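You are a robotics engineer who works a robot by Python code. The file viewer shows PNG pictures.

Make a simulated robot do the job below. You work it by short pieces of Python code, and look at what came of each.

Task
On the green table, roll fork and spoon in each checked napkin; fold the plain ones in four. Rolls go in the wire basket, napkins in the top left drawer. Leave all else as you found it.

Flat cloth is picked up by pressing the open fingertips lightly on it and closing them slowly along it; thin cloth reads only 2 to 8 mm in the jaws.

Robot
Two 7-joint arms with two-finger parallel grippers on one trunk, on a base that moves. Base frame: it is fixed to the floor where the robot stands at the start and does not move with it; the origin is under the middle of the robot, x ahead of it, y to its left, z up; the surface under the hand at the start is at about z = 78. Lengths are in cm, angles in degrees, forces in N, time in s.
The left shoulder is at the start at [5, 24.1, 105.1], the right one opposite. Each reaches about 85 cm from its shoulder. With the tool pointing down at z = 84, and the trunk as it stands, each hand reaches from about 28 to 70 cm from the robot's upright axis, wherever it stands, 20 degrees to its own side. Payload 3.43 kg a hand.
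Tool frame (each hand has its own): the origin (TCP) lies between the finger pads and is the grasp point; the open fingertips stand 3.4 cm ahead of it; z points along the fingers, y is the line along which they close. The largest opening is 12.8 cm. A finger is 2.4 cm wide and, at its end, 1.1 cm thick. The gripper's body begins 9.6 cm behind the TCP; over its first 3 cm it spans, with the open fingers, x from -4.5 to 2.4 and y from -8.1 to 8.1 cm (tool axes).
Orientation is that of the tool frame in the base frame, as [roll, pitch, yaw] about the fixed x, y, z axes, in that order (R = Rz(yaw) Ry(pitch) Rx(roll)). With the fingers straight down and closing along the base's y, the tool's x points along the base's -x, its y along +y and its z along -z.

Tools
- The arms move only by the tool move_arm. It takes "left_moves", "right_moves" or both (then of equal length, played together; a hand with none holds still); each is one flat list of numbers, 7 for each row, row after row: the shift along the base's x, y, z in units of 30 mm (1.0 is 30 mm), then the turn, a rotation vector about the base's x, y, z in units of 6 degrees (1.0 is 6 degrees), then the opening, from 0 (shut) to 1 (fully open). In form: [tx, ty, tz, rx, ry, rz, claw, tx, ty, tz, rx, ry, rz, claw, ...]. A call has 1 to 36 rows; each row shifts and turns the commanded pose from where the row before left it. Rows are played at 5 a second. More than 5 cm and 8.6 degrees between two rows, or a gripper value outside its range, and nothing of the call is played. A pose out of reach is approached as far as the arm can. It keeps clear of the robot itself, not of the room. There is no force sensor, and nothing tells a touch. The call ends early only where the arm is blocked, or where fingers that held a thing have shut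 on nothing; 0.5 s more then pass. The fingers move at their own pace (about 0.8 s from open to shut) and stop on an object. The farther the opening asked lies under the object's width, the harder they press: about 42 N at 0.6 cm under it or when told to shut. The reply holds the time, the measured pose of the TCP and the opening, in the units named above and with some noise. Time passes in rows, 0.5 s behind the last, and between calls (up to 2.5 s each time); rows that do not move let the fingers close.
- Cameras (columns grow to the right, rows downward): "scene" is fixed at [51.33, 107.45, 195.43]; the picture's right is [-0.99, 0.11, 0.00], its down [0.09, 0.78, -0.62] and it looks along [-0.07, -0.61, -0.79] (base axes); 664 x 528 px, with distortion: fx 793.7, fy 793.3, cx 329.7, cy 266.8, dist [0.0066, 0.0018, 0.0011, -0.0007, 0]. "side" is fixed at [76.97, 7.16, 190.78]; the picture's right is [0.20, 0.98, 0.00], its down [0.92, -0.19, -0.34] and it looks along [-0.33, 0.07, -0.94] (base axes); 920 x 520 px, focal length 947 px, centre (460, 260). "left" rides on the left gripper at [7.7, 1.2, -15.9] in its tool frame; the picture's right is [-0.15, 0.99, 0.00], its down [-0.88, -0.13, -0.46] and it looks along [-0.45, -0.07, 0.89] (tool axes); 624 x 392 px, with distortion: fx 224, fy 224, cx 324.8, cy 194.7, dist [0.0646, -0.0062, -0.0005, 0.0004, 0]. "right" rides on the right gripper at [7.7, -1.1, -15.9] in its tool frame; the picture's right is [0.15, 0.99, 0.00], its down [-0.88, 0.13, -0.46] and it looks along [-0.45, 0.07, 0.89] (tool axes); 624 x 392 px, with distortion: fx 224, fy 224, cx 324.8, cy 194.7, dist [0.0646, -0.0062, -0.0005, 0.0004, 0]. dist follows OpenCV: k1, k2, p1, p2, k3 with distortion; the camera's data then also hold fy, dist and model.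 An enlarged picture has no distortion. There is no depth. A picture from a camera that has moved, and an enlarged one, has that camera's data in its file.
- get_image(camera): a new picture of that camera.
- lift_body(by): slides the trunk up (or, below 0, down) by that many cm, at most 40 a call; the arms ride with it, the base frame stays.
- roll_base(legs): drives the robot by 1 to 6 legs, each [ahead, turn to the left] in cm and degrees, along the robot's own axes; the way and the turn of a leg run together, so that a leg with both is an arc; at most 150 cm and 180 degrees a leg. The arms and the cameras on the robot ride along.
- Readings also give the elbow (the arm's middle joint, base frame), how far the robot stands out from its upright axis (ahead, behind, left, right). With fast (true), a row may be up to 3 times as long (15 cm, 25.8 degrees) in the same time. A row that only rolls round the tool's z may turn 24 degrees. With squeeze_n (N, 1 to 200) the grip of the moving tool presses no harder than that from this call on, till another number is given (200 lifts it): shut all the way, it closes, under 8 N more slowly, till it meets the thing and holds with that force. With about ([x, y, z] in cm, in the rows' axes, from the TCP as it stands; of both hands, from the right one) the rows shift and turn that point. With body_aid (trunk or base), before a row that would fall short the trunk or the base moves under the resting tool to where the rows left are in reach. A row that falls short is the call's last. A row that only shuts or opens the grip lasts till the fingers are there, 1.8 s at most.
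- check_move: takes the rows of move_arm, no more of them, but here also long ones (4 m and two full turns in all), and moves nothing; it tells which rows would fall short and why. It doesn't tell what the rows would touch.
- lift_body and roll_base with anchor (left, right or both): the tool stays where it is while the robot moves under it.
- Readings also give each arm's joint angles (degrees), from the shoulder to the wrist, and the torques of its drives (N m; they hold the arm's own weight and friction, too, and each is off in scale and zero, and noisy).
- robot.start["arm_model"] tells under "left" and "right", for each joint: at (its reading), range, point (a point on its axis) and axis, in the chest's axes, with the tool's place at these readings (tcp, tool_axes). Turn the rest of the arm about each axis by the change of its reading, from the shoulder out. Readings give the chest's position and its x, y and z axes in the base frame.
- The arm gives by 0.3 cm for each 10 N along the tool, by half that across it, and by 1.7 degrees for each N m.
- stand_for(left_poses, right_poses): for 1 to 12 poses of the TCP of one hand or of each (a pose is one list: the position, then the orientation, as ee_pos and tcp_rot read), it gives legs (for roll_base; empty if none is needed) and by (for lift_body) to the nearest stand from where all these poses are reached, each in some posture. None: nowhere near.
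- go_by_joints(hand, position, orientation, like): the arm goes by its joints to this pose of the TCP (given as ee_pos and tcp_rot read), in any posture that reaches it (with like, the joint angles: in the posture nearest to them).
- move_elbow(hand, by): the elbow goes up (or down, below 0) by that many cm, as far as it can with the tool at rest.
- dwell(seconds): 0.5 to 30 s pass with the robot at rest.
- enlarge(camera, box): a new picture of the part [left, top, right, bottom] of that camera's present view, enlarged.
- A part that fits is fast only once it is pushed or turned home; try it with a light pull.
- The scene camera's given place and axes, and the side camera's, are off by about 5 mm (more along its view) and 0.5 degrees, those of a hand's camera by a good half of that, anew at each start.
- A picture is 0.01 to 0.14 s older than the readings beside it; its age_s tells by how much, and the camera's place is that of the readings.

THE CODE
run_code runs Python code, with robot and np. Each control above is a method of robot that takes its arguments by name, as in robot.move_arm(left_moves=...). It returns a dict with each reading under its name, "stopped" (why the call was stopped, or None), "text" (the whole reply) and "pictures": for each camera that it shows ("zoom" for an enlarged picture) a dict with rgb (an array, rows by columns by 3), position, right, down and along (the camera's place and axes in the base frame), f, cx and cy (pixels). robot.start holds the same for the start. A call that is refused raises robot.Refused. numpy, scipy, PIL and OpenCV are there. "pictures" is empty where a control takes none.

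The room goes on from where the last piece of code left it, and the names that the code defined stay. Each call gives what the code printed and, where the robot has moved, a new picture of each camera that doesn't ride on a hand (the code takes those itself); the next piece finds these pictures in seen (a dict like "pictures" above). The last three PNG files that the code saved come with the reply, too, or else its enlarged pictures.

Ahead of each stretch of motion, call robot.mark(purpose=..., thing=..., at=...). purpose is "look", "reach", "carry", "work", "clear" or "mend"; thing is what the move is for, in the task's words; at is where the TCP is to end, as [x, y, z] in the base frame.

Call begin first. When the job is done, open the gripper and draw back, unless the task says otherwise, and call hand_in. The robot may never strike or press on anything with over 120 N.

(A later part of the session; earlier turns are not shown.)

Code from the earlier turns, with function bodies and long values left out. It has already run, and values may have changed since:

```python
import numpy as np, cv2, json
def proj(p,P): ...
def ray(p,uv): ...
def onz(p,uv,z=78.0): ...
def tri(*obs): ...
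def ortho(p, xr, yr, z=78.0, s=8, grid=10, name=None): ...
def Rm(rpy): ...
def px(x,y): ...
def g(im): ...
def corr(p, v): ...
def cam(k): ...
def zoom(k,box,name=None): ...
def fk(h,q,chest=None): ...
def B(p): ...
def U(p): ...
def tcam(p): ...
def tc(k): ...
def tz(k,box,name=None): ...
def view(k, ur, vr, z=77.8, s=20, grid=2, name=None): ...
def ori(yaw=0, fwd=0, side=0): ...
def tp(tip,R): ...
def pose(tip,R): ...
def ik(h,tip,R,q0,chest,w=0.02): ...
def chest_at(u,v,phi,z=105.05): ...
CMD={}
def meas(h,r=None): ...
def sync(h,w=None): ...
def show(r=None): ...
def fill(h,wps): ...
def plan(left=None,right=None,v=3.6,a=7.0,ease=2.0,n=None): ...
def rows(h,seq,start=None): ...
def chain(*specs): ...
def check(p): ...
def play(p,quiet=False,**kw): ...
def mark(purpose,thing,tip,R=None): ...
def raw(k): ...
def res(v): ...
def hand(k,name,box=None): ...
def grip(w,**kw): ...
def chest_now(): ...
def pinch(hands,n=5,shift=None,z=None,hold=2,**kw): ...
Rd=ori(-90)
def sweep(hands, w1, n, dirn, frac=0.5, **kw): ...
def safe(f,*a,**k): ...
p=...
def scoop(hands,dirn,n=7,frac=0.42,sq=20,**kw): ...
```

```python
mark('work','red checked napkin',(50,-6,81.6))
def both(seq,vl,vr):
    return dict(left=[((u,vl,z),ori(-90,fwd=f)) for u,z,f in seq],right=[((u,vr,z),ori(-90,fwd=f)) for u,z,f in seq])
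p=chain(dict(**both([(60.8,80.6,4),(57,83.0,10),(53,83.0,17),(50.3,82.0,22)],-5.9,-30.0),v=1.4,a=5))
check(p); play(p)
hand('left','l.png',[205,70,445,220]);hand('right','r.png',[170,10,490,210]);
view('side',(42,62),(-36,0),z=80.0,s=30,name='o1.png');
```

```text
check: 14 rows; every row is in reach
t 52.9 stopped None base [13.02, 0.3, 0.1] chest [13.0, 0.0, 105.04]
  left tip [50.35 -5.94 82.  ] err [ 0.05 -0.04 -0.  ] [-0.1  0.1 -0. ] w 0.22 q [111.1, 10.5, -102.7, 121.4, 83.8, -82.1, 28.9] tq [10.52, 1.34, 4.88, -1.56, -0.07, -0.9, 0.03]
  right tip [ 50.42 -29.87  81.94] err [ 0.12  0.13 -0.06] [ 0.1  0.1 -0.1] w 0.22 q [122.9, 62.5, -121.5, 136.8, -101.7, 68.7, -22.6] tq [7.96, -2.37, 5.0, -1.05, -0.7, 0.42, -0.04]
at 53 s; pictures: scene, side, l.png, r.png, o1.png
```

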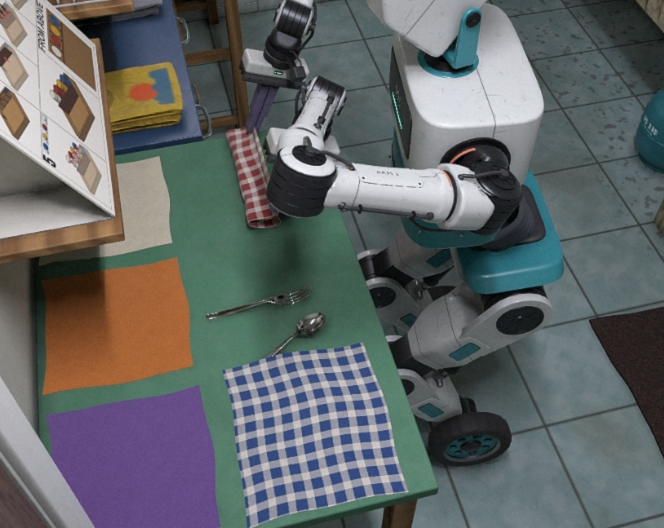

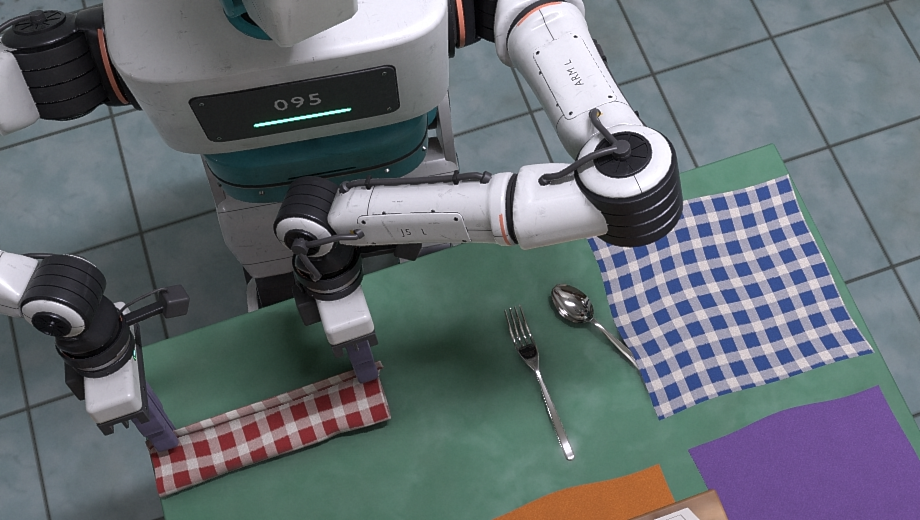

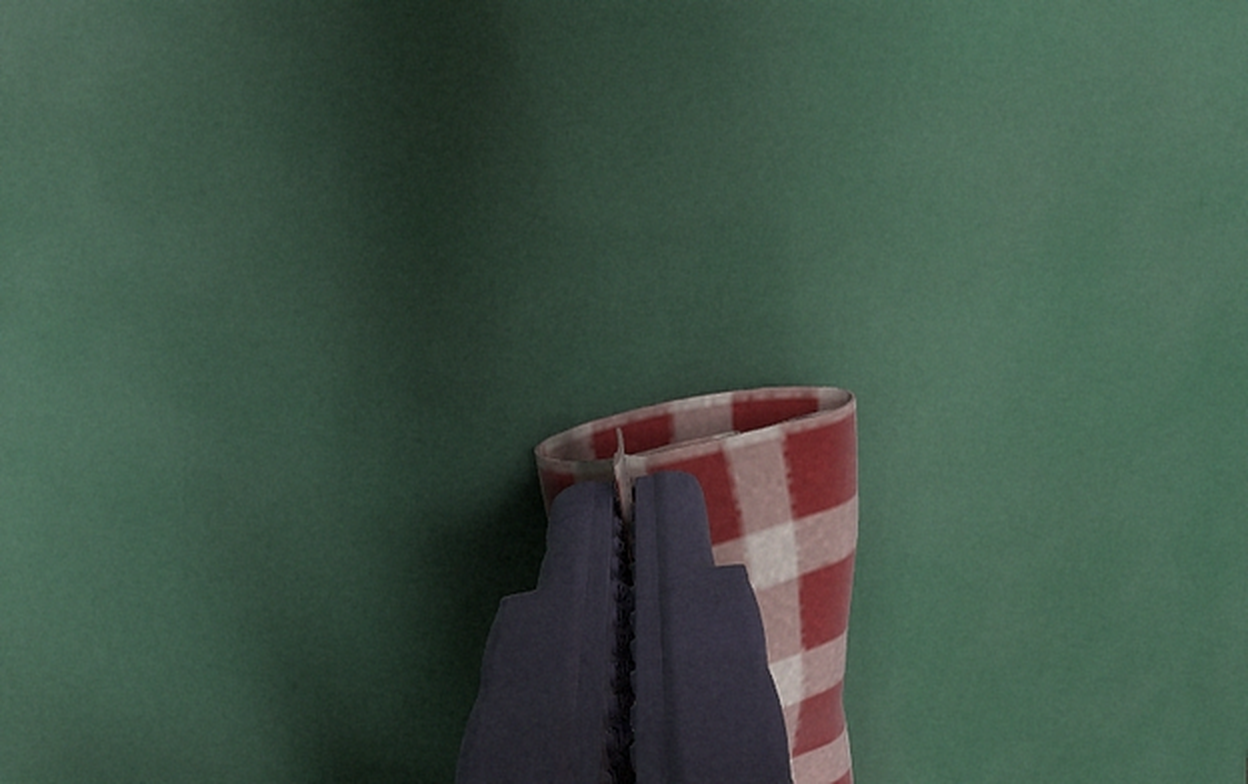

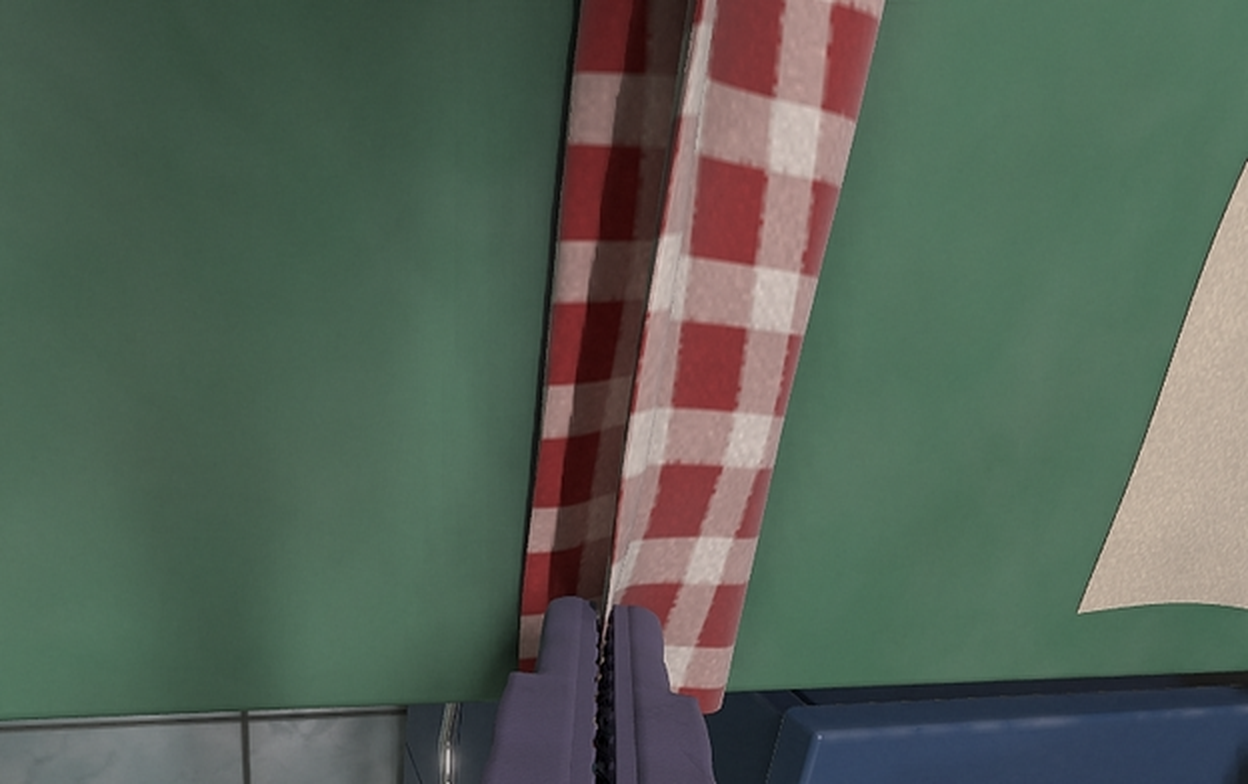

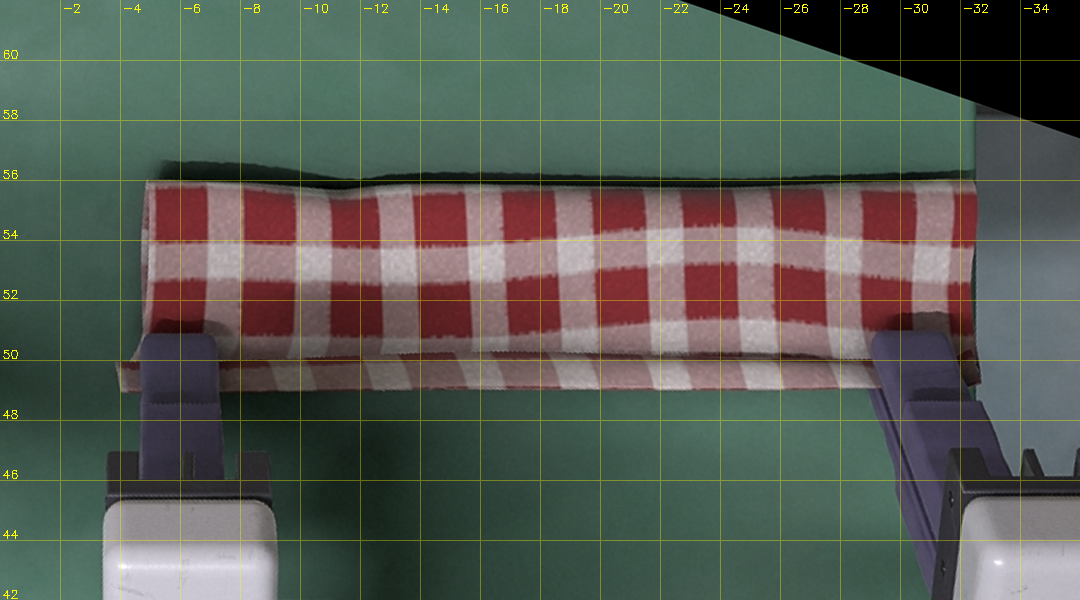

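```python
pe=tz('scene',[225,180,295,236],'z1.png')
pl=hand('left','l.png',[285,135,415,215])
print(tri((pl,(0,0)),(pe,(0,0))) if 0 else '')
print('left end: rear',onz(tc('left'),(308.5,157),79.0),'front',onz(tc('left'),(369,146),79.0))
```

```text
left end: rear [49.7407952  -4.85902435 79.        ] front [56.74392017 -5.40664657 79.        ]
at 53 s; pictures: z1.png, l.png
```

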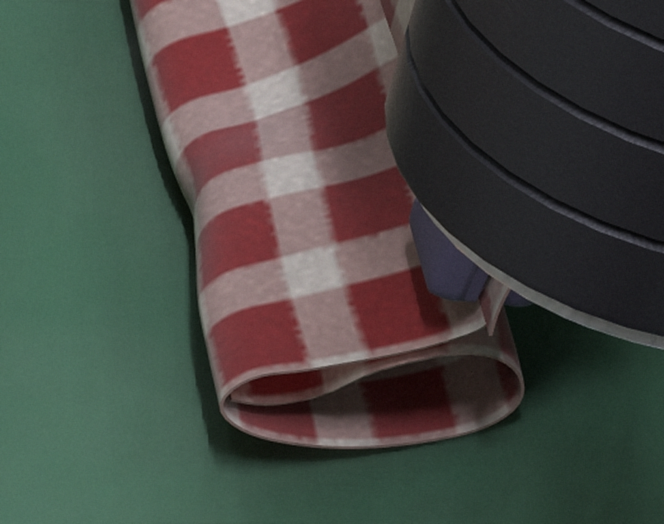

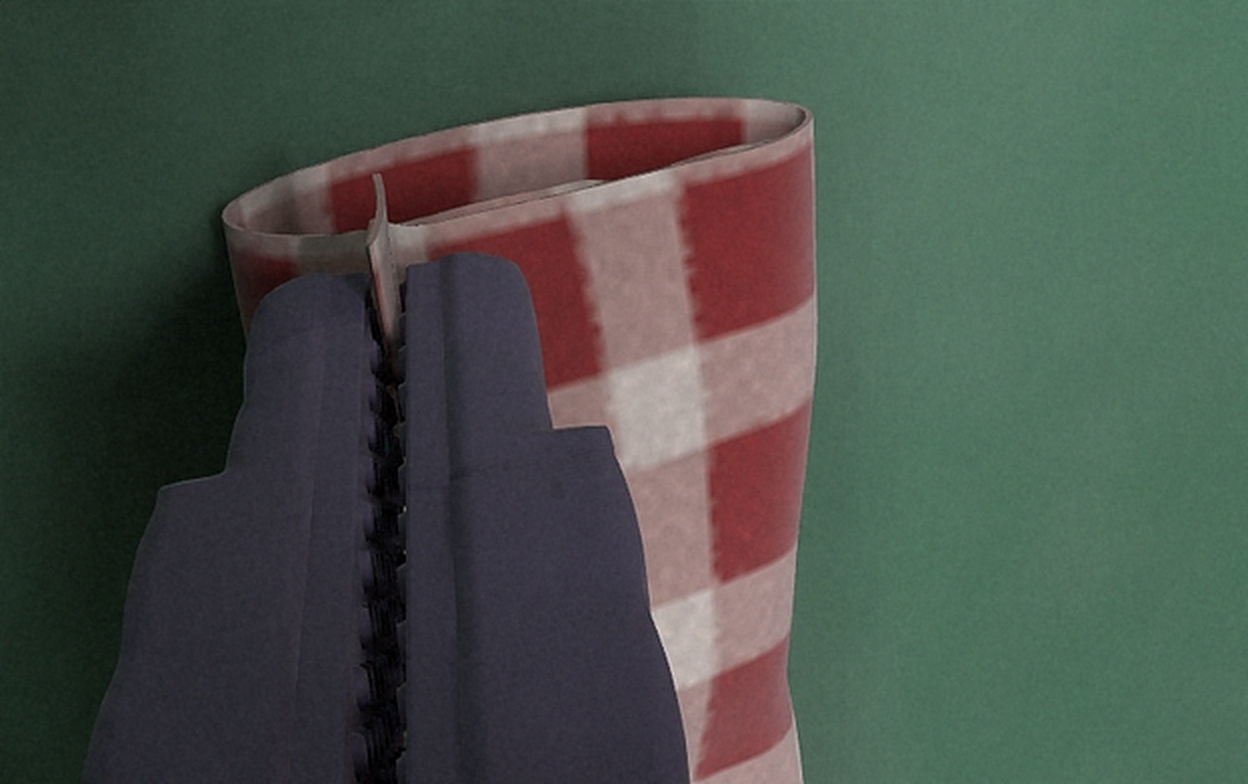

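```python
mark('work','red checked napkin',(47,-6,80))
p=chain(dict(**both([(48.6,81.2,20),(47.2,79.9,18)],-5.9,-30.0),v=0.9,a=5))
check(p); play(p)
hand('left','l.png',[285,135,415,215]);hand('right','r.png',[170,10,490,210]);
view('side',(42,62),(-36,0),z=80.0,s=30,name='o1.png');
```

```text
check: 7 rows; every row is in reach
t 54.8 stopped None base [13.02, 0.3, 0.1] chest [13.0, 0.0, 105.04]
  left tip [47.29 -5.96 79.94] err [ 0.09 -0.06  0.04] [-0.2 -0.1 -0.3] w 0.22 q [108.5, 9.3, -102.8, 123.3, 84.3, -81.1, 31.9] tq [10.31, 1.93, 4.92, -1.01, 0.0, -0.81, -0.05]
  right tip [ 47.26 -29.9   79.83] err [ 0.06  0.1  -0.07] [0.1 0.2 0. ] w 0.22 q [121.0, 64.4, -122.6, 139.7, -101.5, 70.0, -22.2] tq [7.61, -3.18, 5.13, -1.17, -0.47, 0.55, -0.03]
at 55 s; pictures: scene, side, l.png, r.png, o1.png
```

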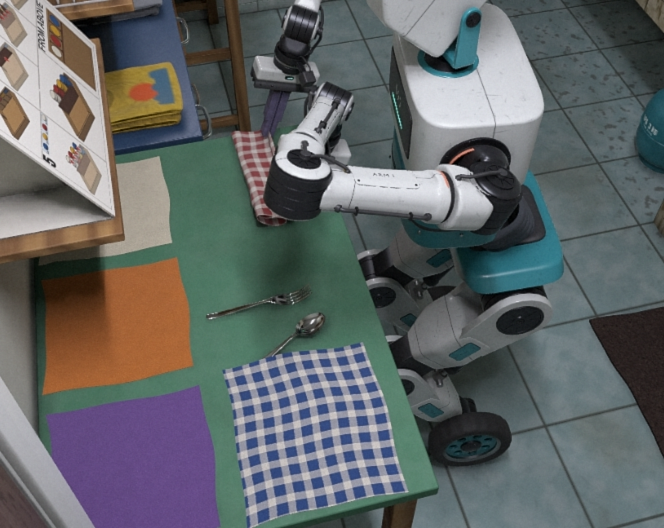

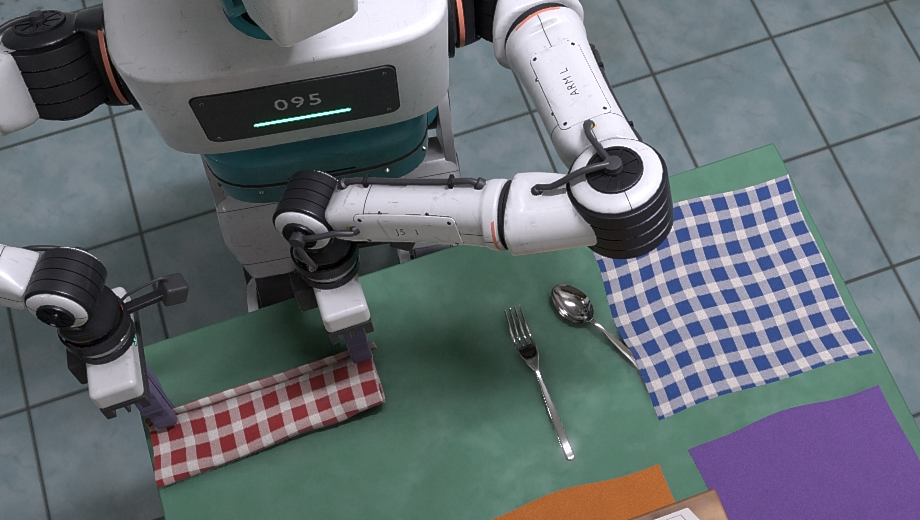

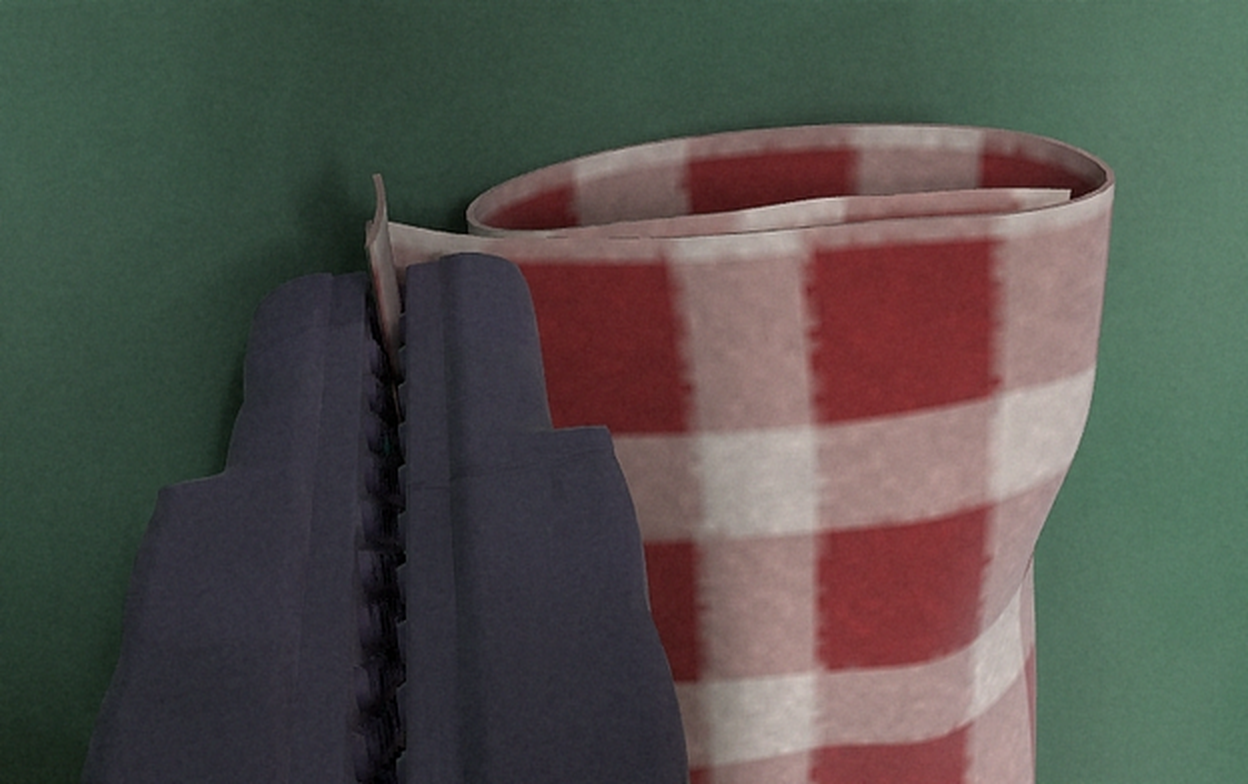

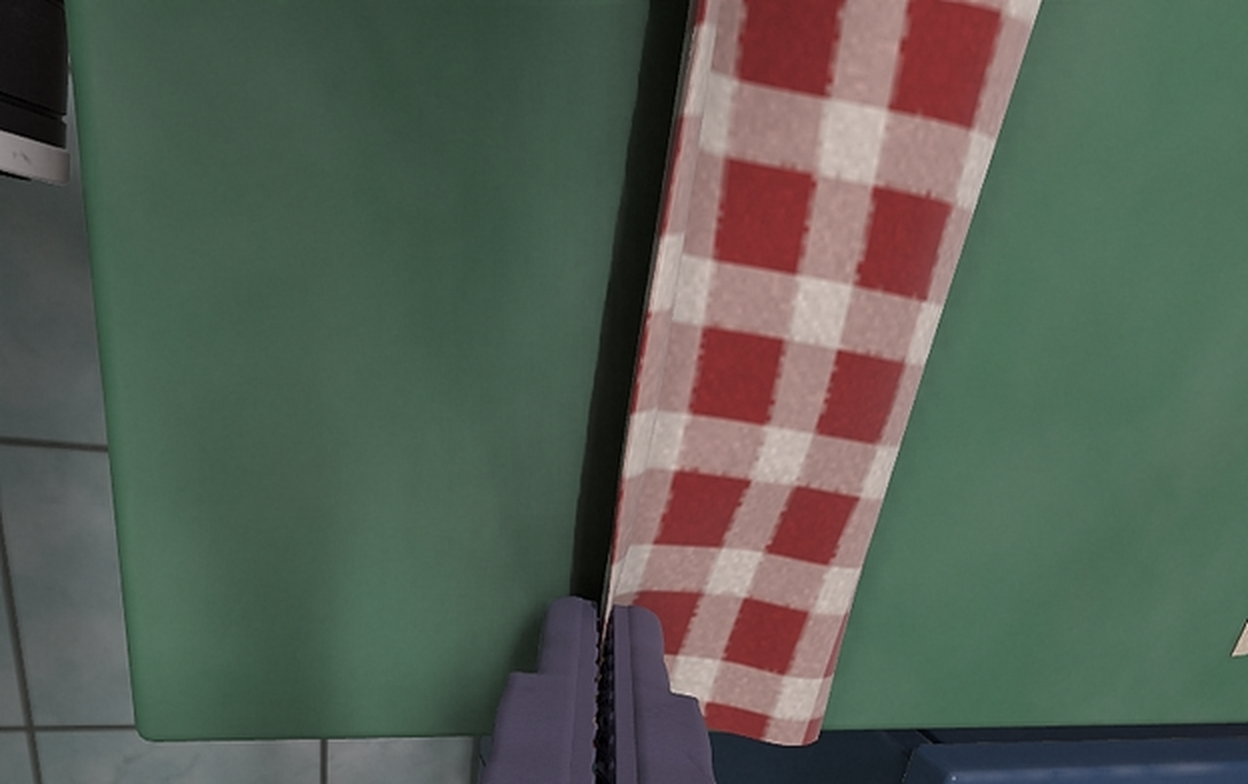

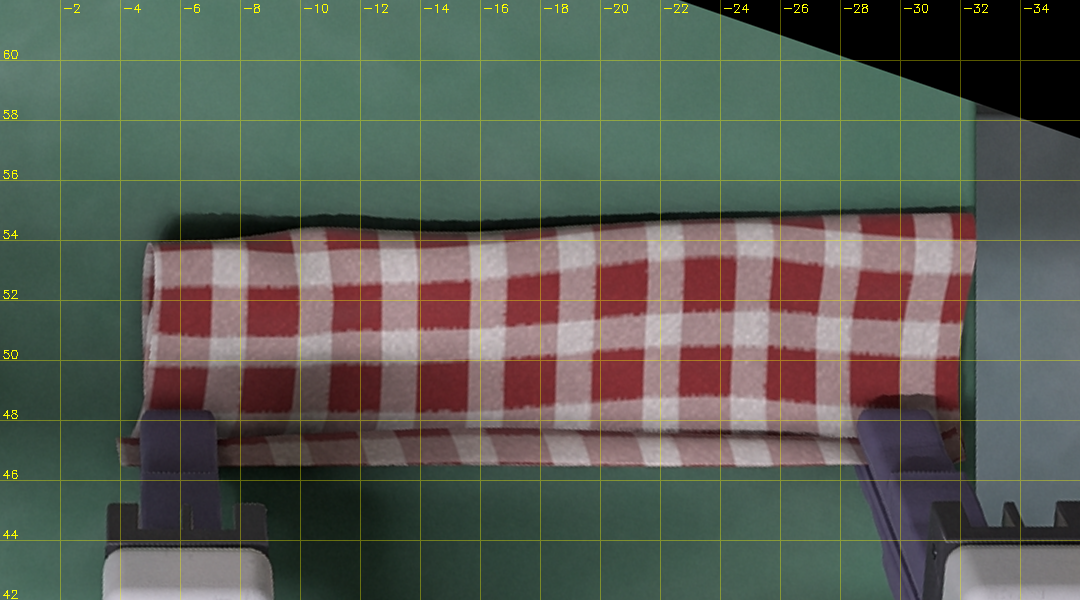

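```python
mark('work','red checked napkin',(50,-6,88))
p=chain(dict(**both([(48.5,83.4,12),(50.2,86.2,5),(49.8,87.8,3)],-5.9,-30.0),v=1.2,a=5))
check(p); play(p)
hand('left','l.png',[245,110,435,230]);pe=tz('scene',[225,170,305,236],'z1.png')
view('side',(42,62),(-36,0),z=80.0,s=30,name='o1.png');
```

```text
check: 10 rows; every row is in reach
t 57.1 stopped None base [13.02, 0.3, 0.1] chest [13.0, 0.0, 105.06]
  left tip [49.83 -5.95 87.79] err [ 0.03 -0.05 -0.01] [-0.3 -0.1 -0.3] w 0.22 q [110.2, 16.4, -92.8, 106.6, 106.4, -87.5, 7.2] tq [11.58, 1.82, 6.07, -1.91, 0.06, -0.78, -0.08]
  right tip [ 49.88 -29.89  87.76] err [ 0.08  0.11 -0.04] [-0.1 -0.2  0.1] w 0.22 q [126.7, 52.1, -115.2, 116.7, -71.0, 82.9, -39.1] tq [10.59, -2.2, 5.67, -1.86, -0.45, 0.51, 0.01]
at 57 s; pictures: scene, side, l.png, z1.png, o1.png
```

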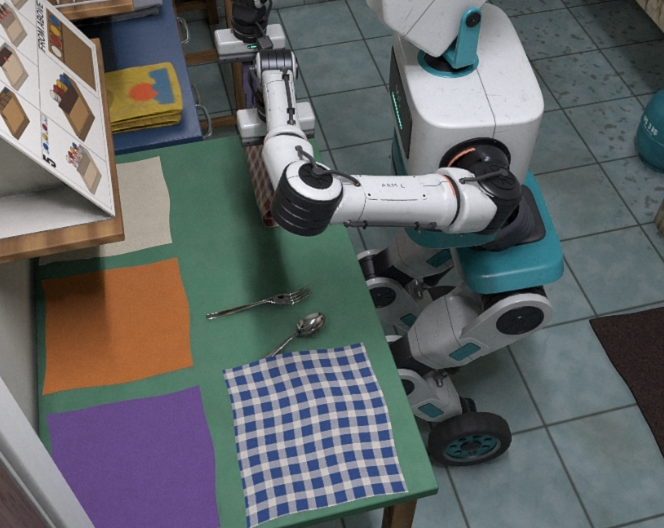

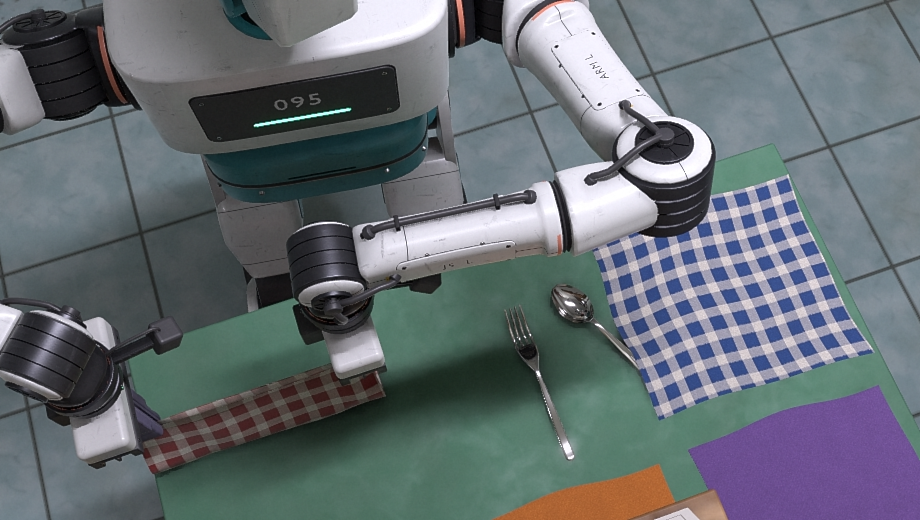

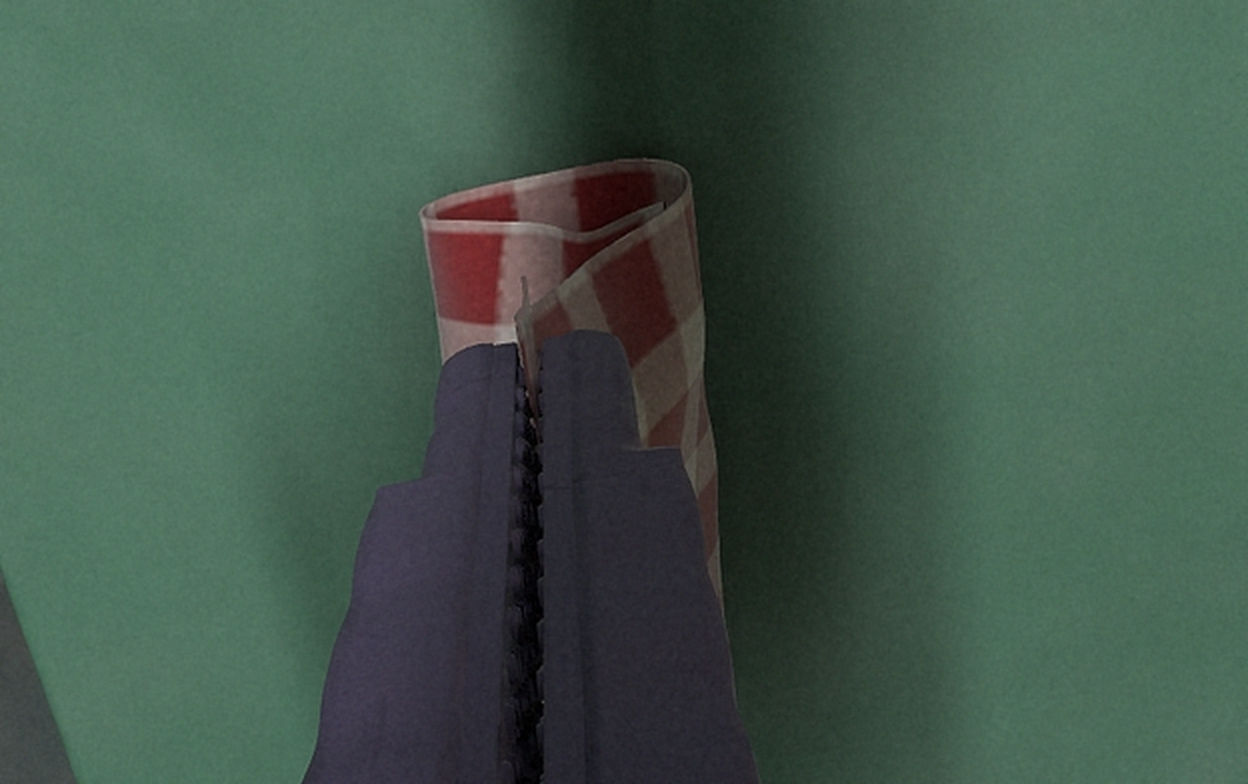

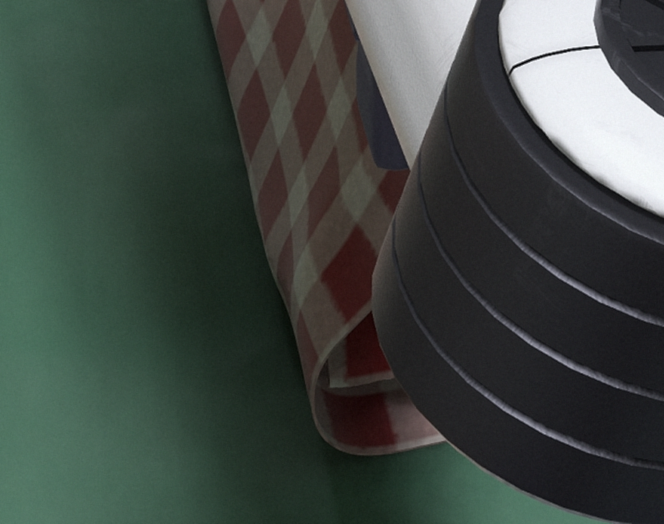

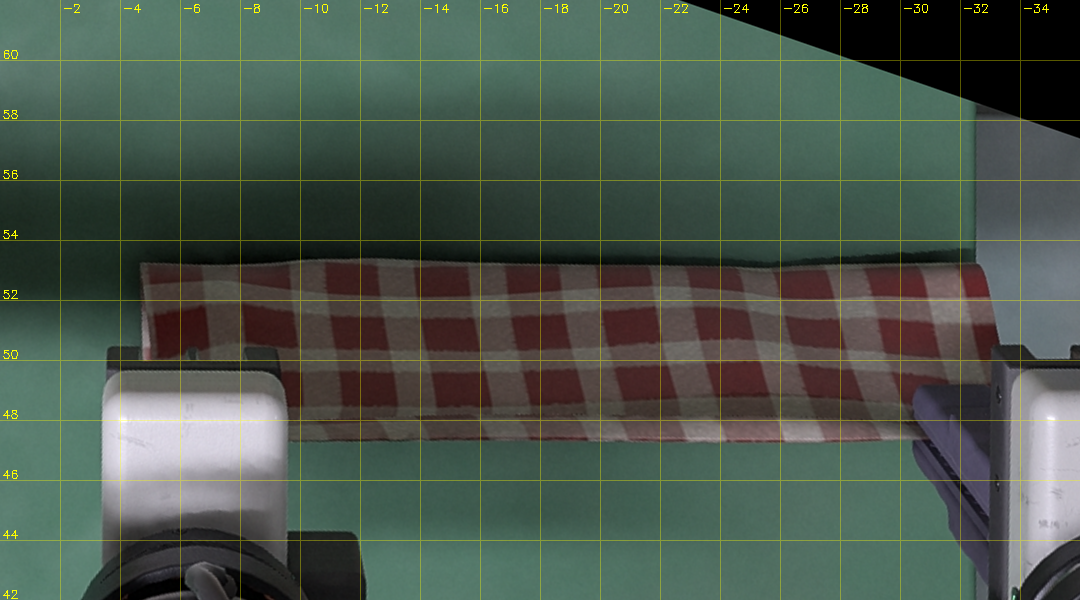

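```python
pl=tz('left',[245,110,435,230]); print([onz(pl,(a/2,b/2),z).round(1) for a,b,z in ((421,215,79.0),(692,180,79.6))])
p=chain(dict(**both([(48.9,89.9,3)],-5.9,-30.0),v=0.8,a=5))
play(p)
pl=hand('left','l.png',[245,110,435,230]);pe=tz('scene',[225,170,305,236],'z1.png');hand('right','r.png',[205,70,445,220])
view('side',(42,62),(-36,0),z=80.0,s=30,name='o1.png');
```

```text
[array([48.1, -5. , 79. ]), array([53.3, -5.1, 79.6])]
t 58.5 stopped None base [13.02, 0.3, 0.1] chest [13.0, 0.0, 105.06]
  left tip [48.99 -5.96 89.85] err [ 0.09 -0.06 -0.05] [-0.3  0.  -0.2] w 0.22 q [112.0, 16.2, -90.6, 106.6, 108.8, -89.5, 7.9] tq [11.78, 1.24, 5.83, -2.33, 0.06, -0.78, -0.06]
  right tip [ 49.   -29.9   89.82] err [ 0.1   0.1  -0.08] [-0.1 -0.2  0.1] w 0.22 q [128.9, 53.0, -113.4, 117.2, -68.6, 85.8, -38.9] tq [10.33, -2.62, 5.52, -2.36, -0.41, 0.51, -0.03]
at 59 s; pictures: scene, side, z1.png, r.png, o1.png
```

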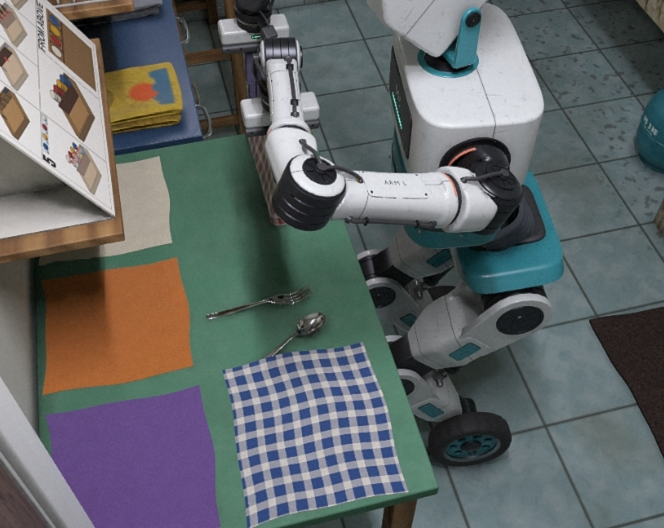

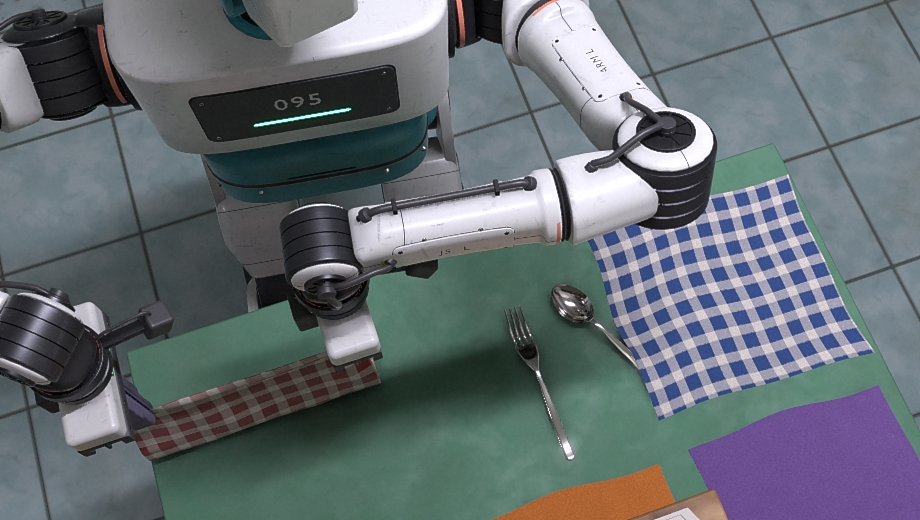

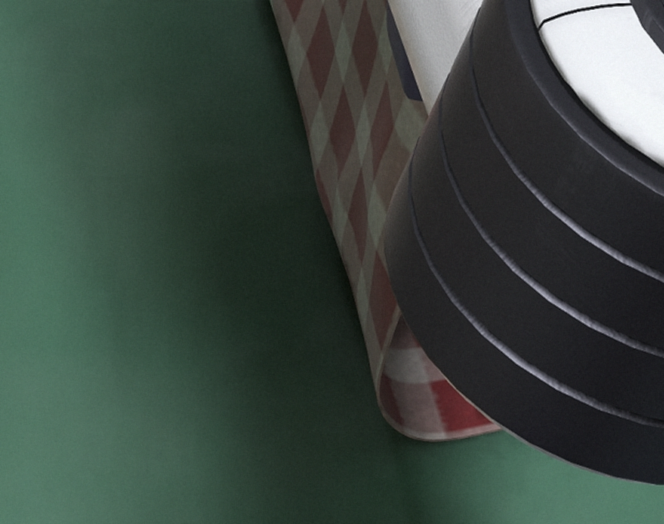

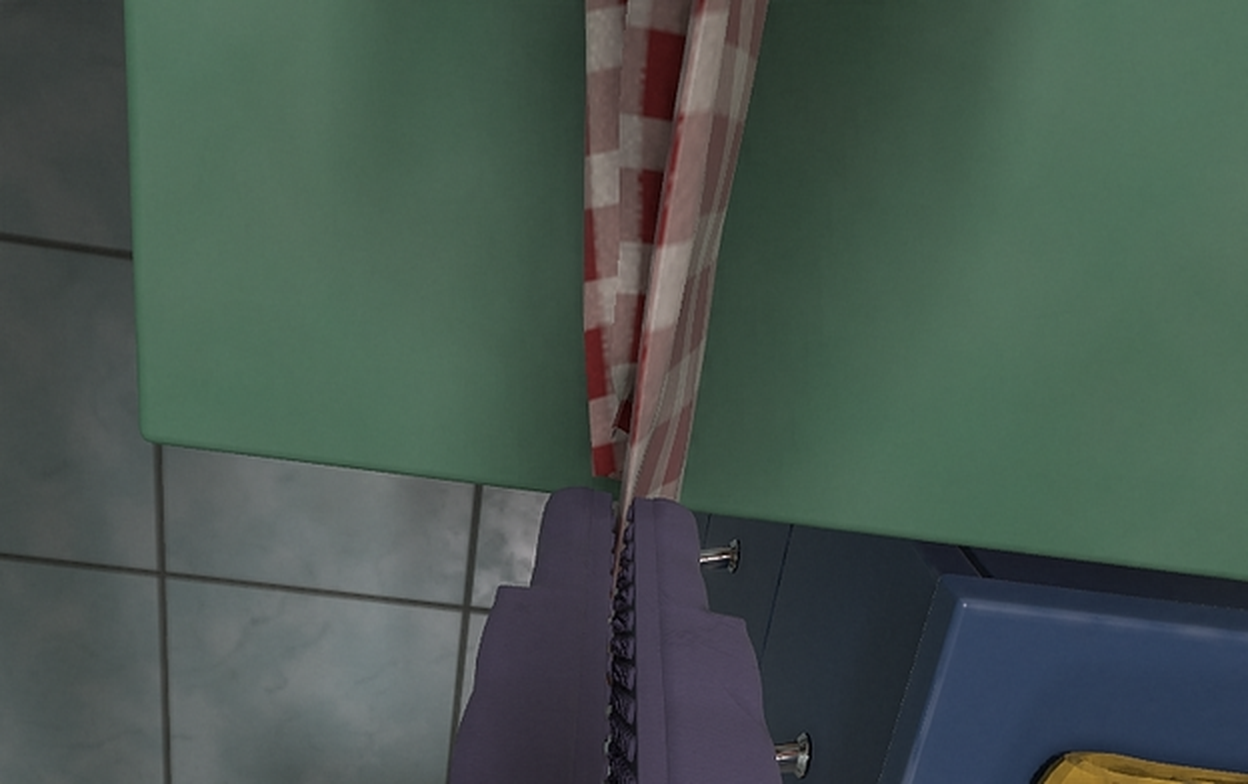

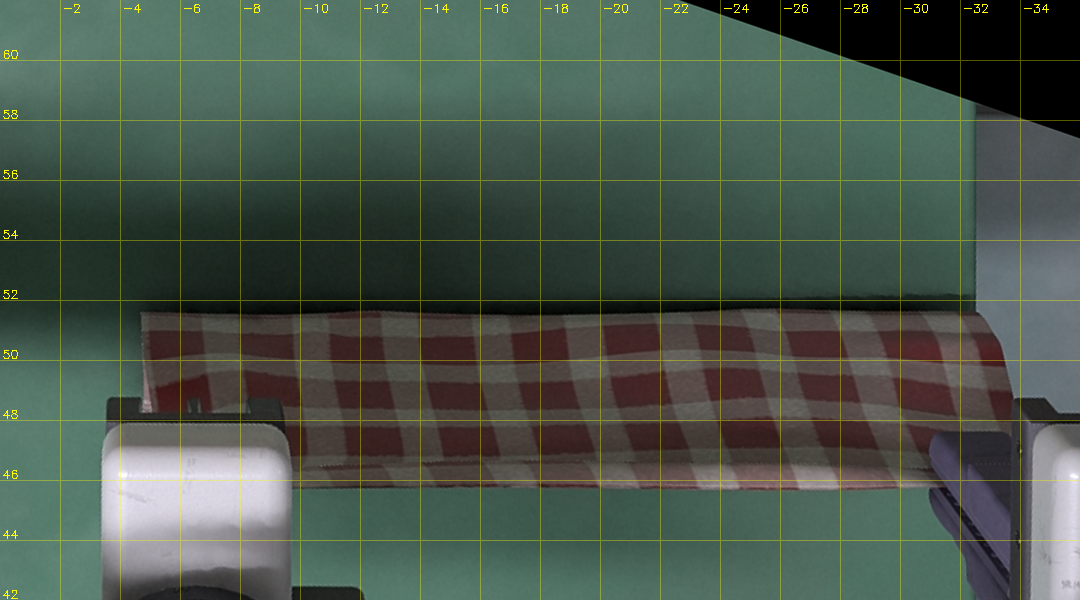

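```python
pl=hand('left','l.png',[270,120,400,201]);pr=hand('right','r.png',[170,0,490,200])
print([onz(pr,(a/2,b/2),79).round(1) for a,b in ((600,100),(590,400))])
```

```text
[array([ 47.9, -17.3,  79. ]), array([ 48.7, -25. ,  79. ])]
at 59 s; pictures: l.png, r.png
```

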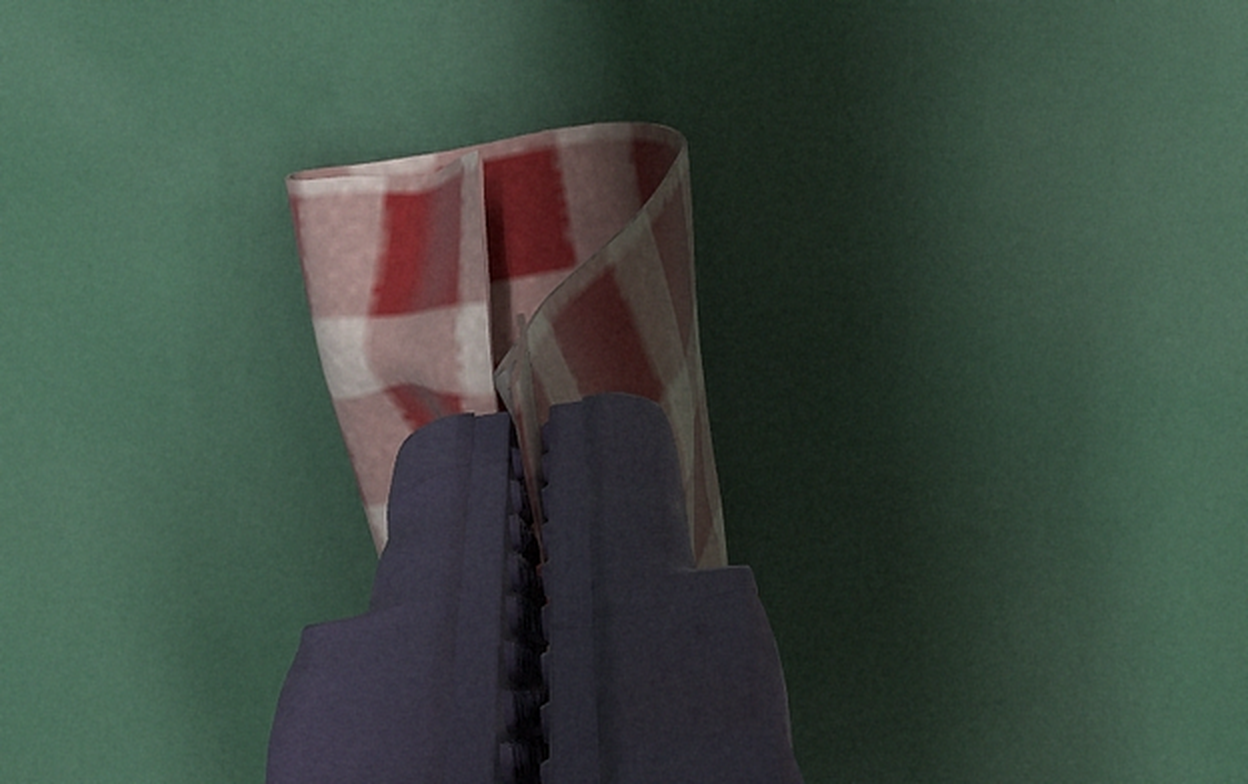

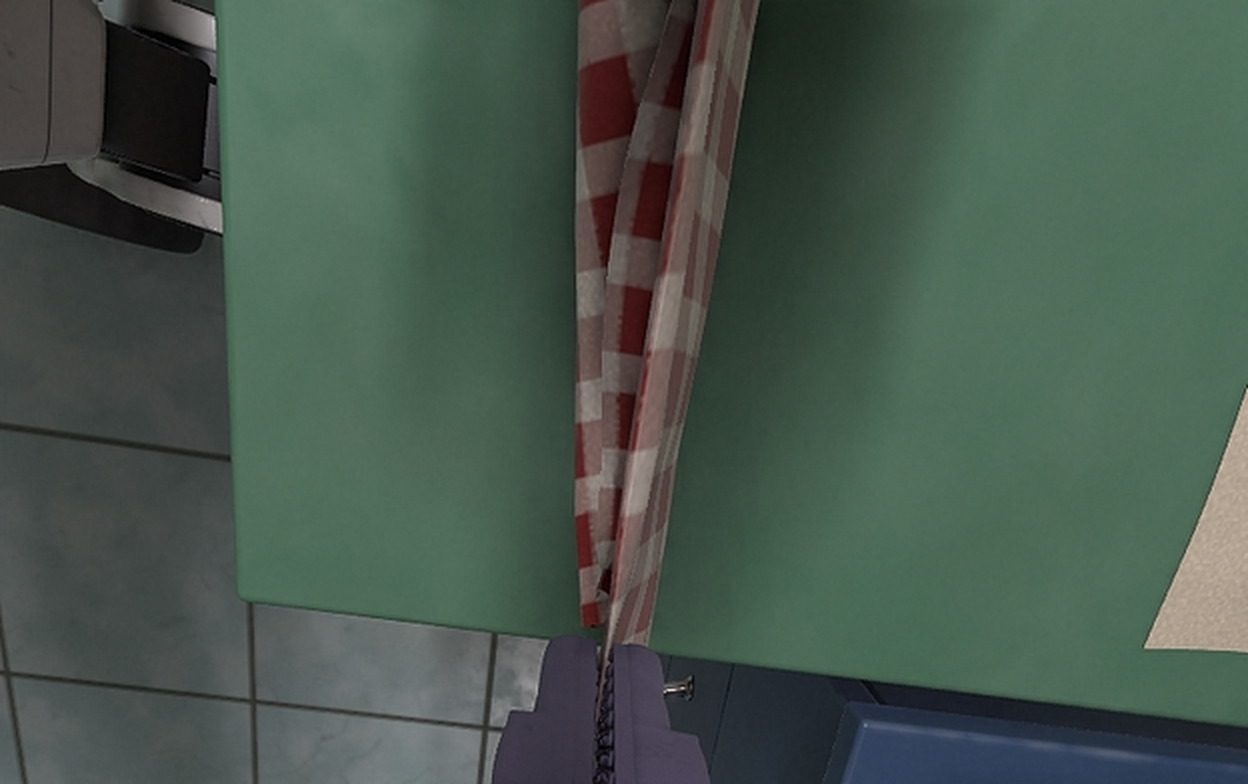

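```python
mark('work','red checked napkin',(42,-6,79.5))
p=chain(dict(**both([(46.0,88.0,4),(43.2,84.3,6),(42.0,80.0,8)],-5.9,-30.0),v=1.5,a=5))
check(p); play(p)
pl=hand('left','l.png',[270,120,430,220]);hand('right','r.png',[170,0,490,200])
view('side',(38,58),(-36,0),z=80.0,s=30,name='o1.png');
```

```text
check: 11 rows; every row is in reach
t 61.1 stopped None base [13.02, 0.3, 0.1] chest [13.0, 0.0, 105.05]
  left tip [42.03 -5.95 79.96] err [ 0.03 -0.05 -0.04] [-0.2  0.  -0. ] w 0.22 q [107.6, 9.5, -99.7, 124.0, 93.9, -78.8, 31.1] tq [9.91, 1.72, 4.87, -0.42, 0.16, -0.73, 0.03]
  right tip [ 42.11 -29.9   79.94] err [ 0.11  0.1  -0.06] [-0.  -0.2 -0.1] w 0.22 q [123.1, 65.3, -121.8, 141.1, -90.0, 75.6, -24.9] tq [7.33, -2.85, 4.76, -1.18, -0.45, 0.56, -0.02]
at 61 s; pictures: scene, side, l.png, r.png, o1.png
```

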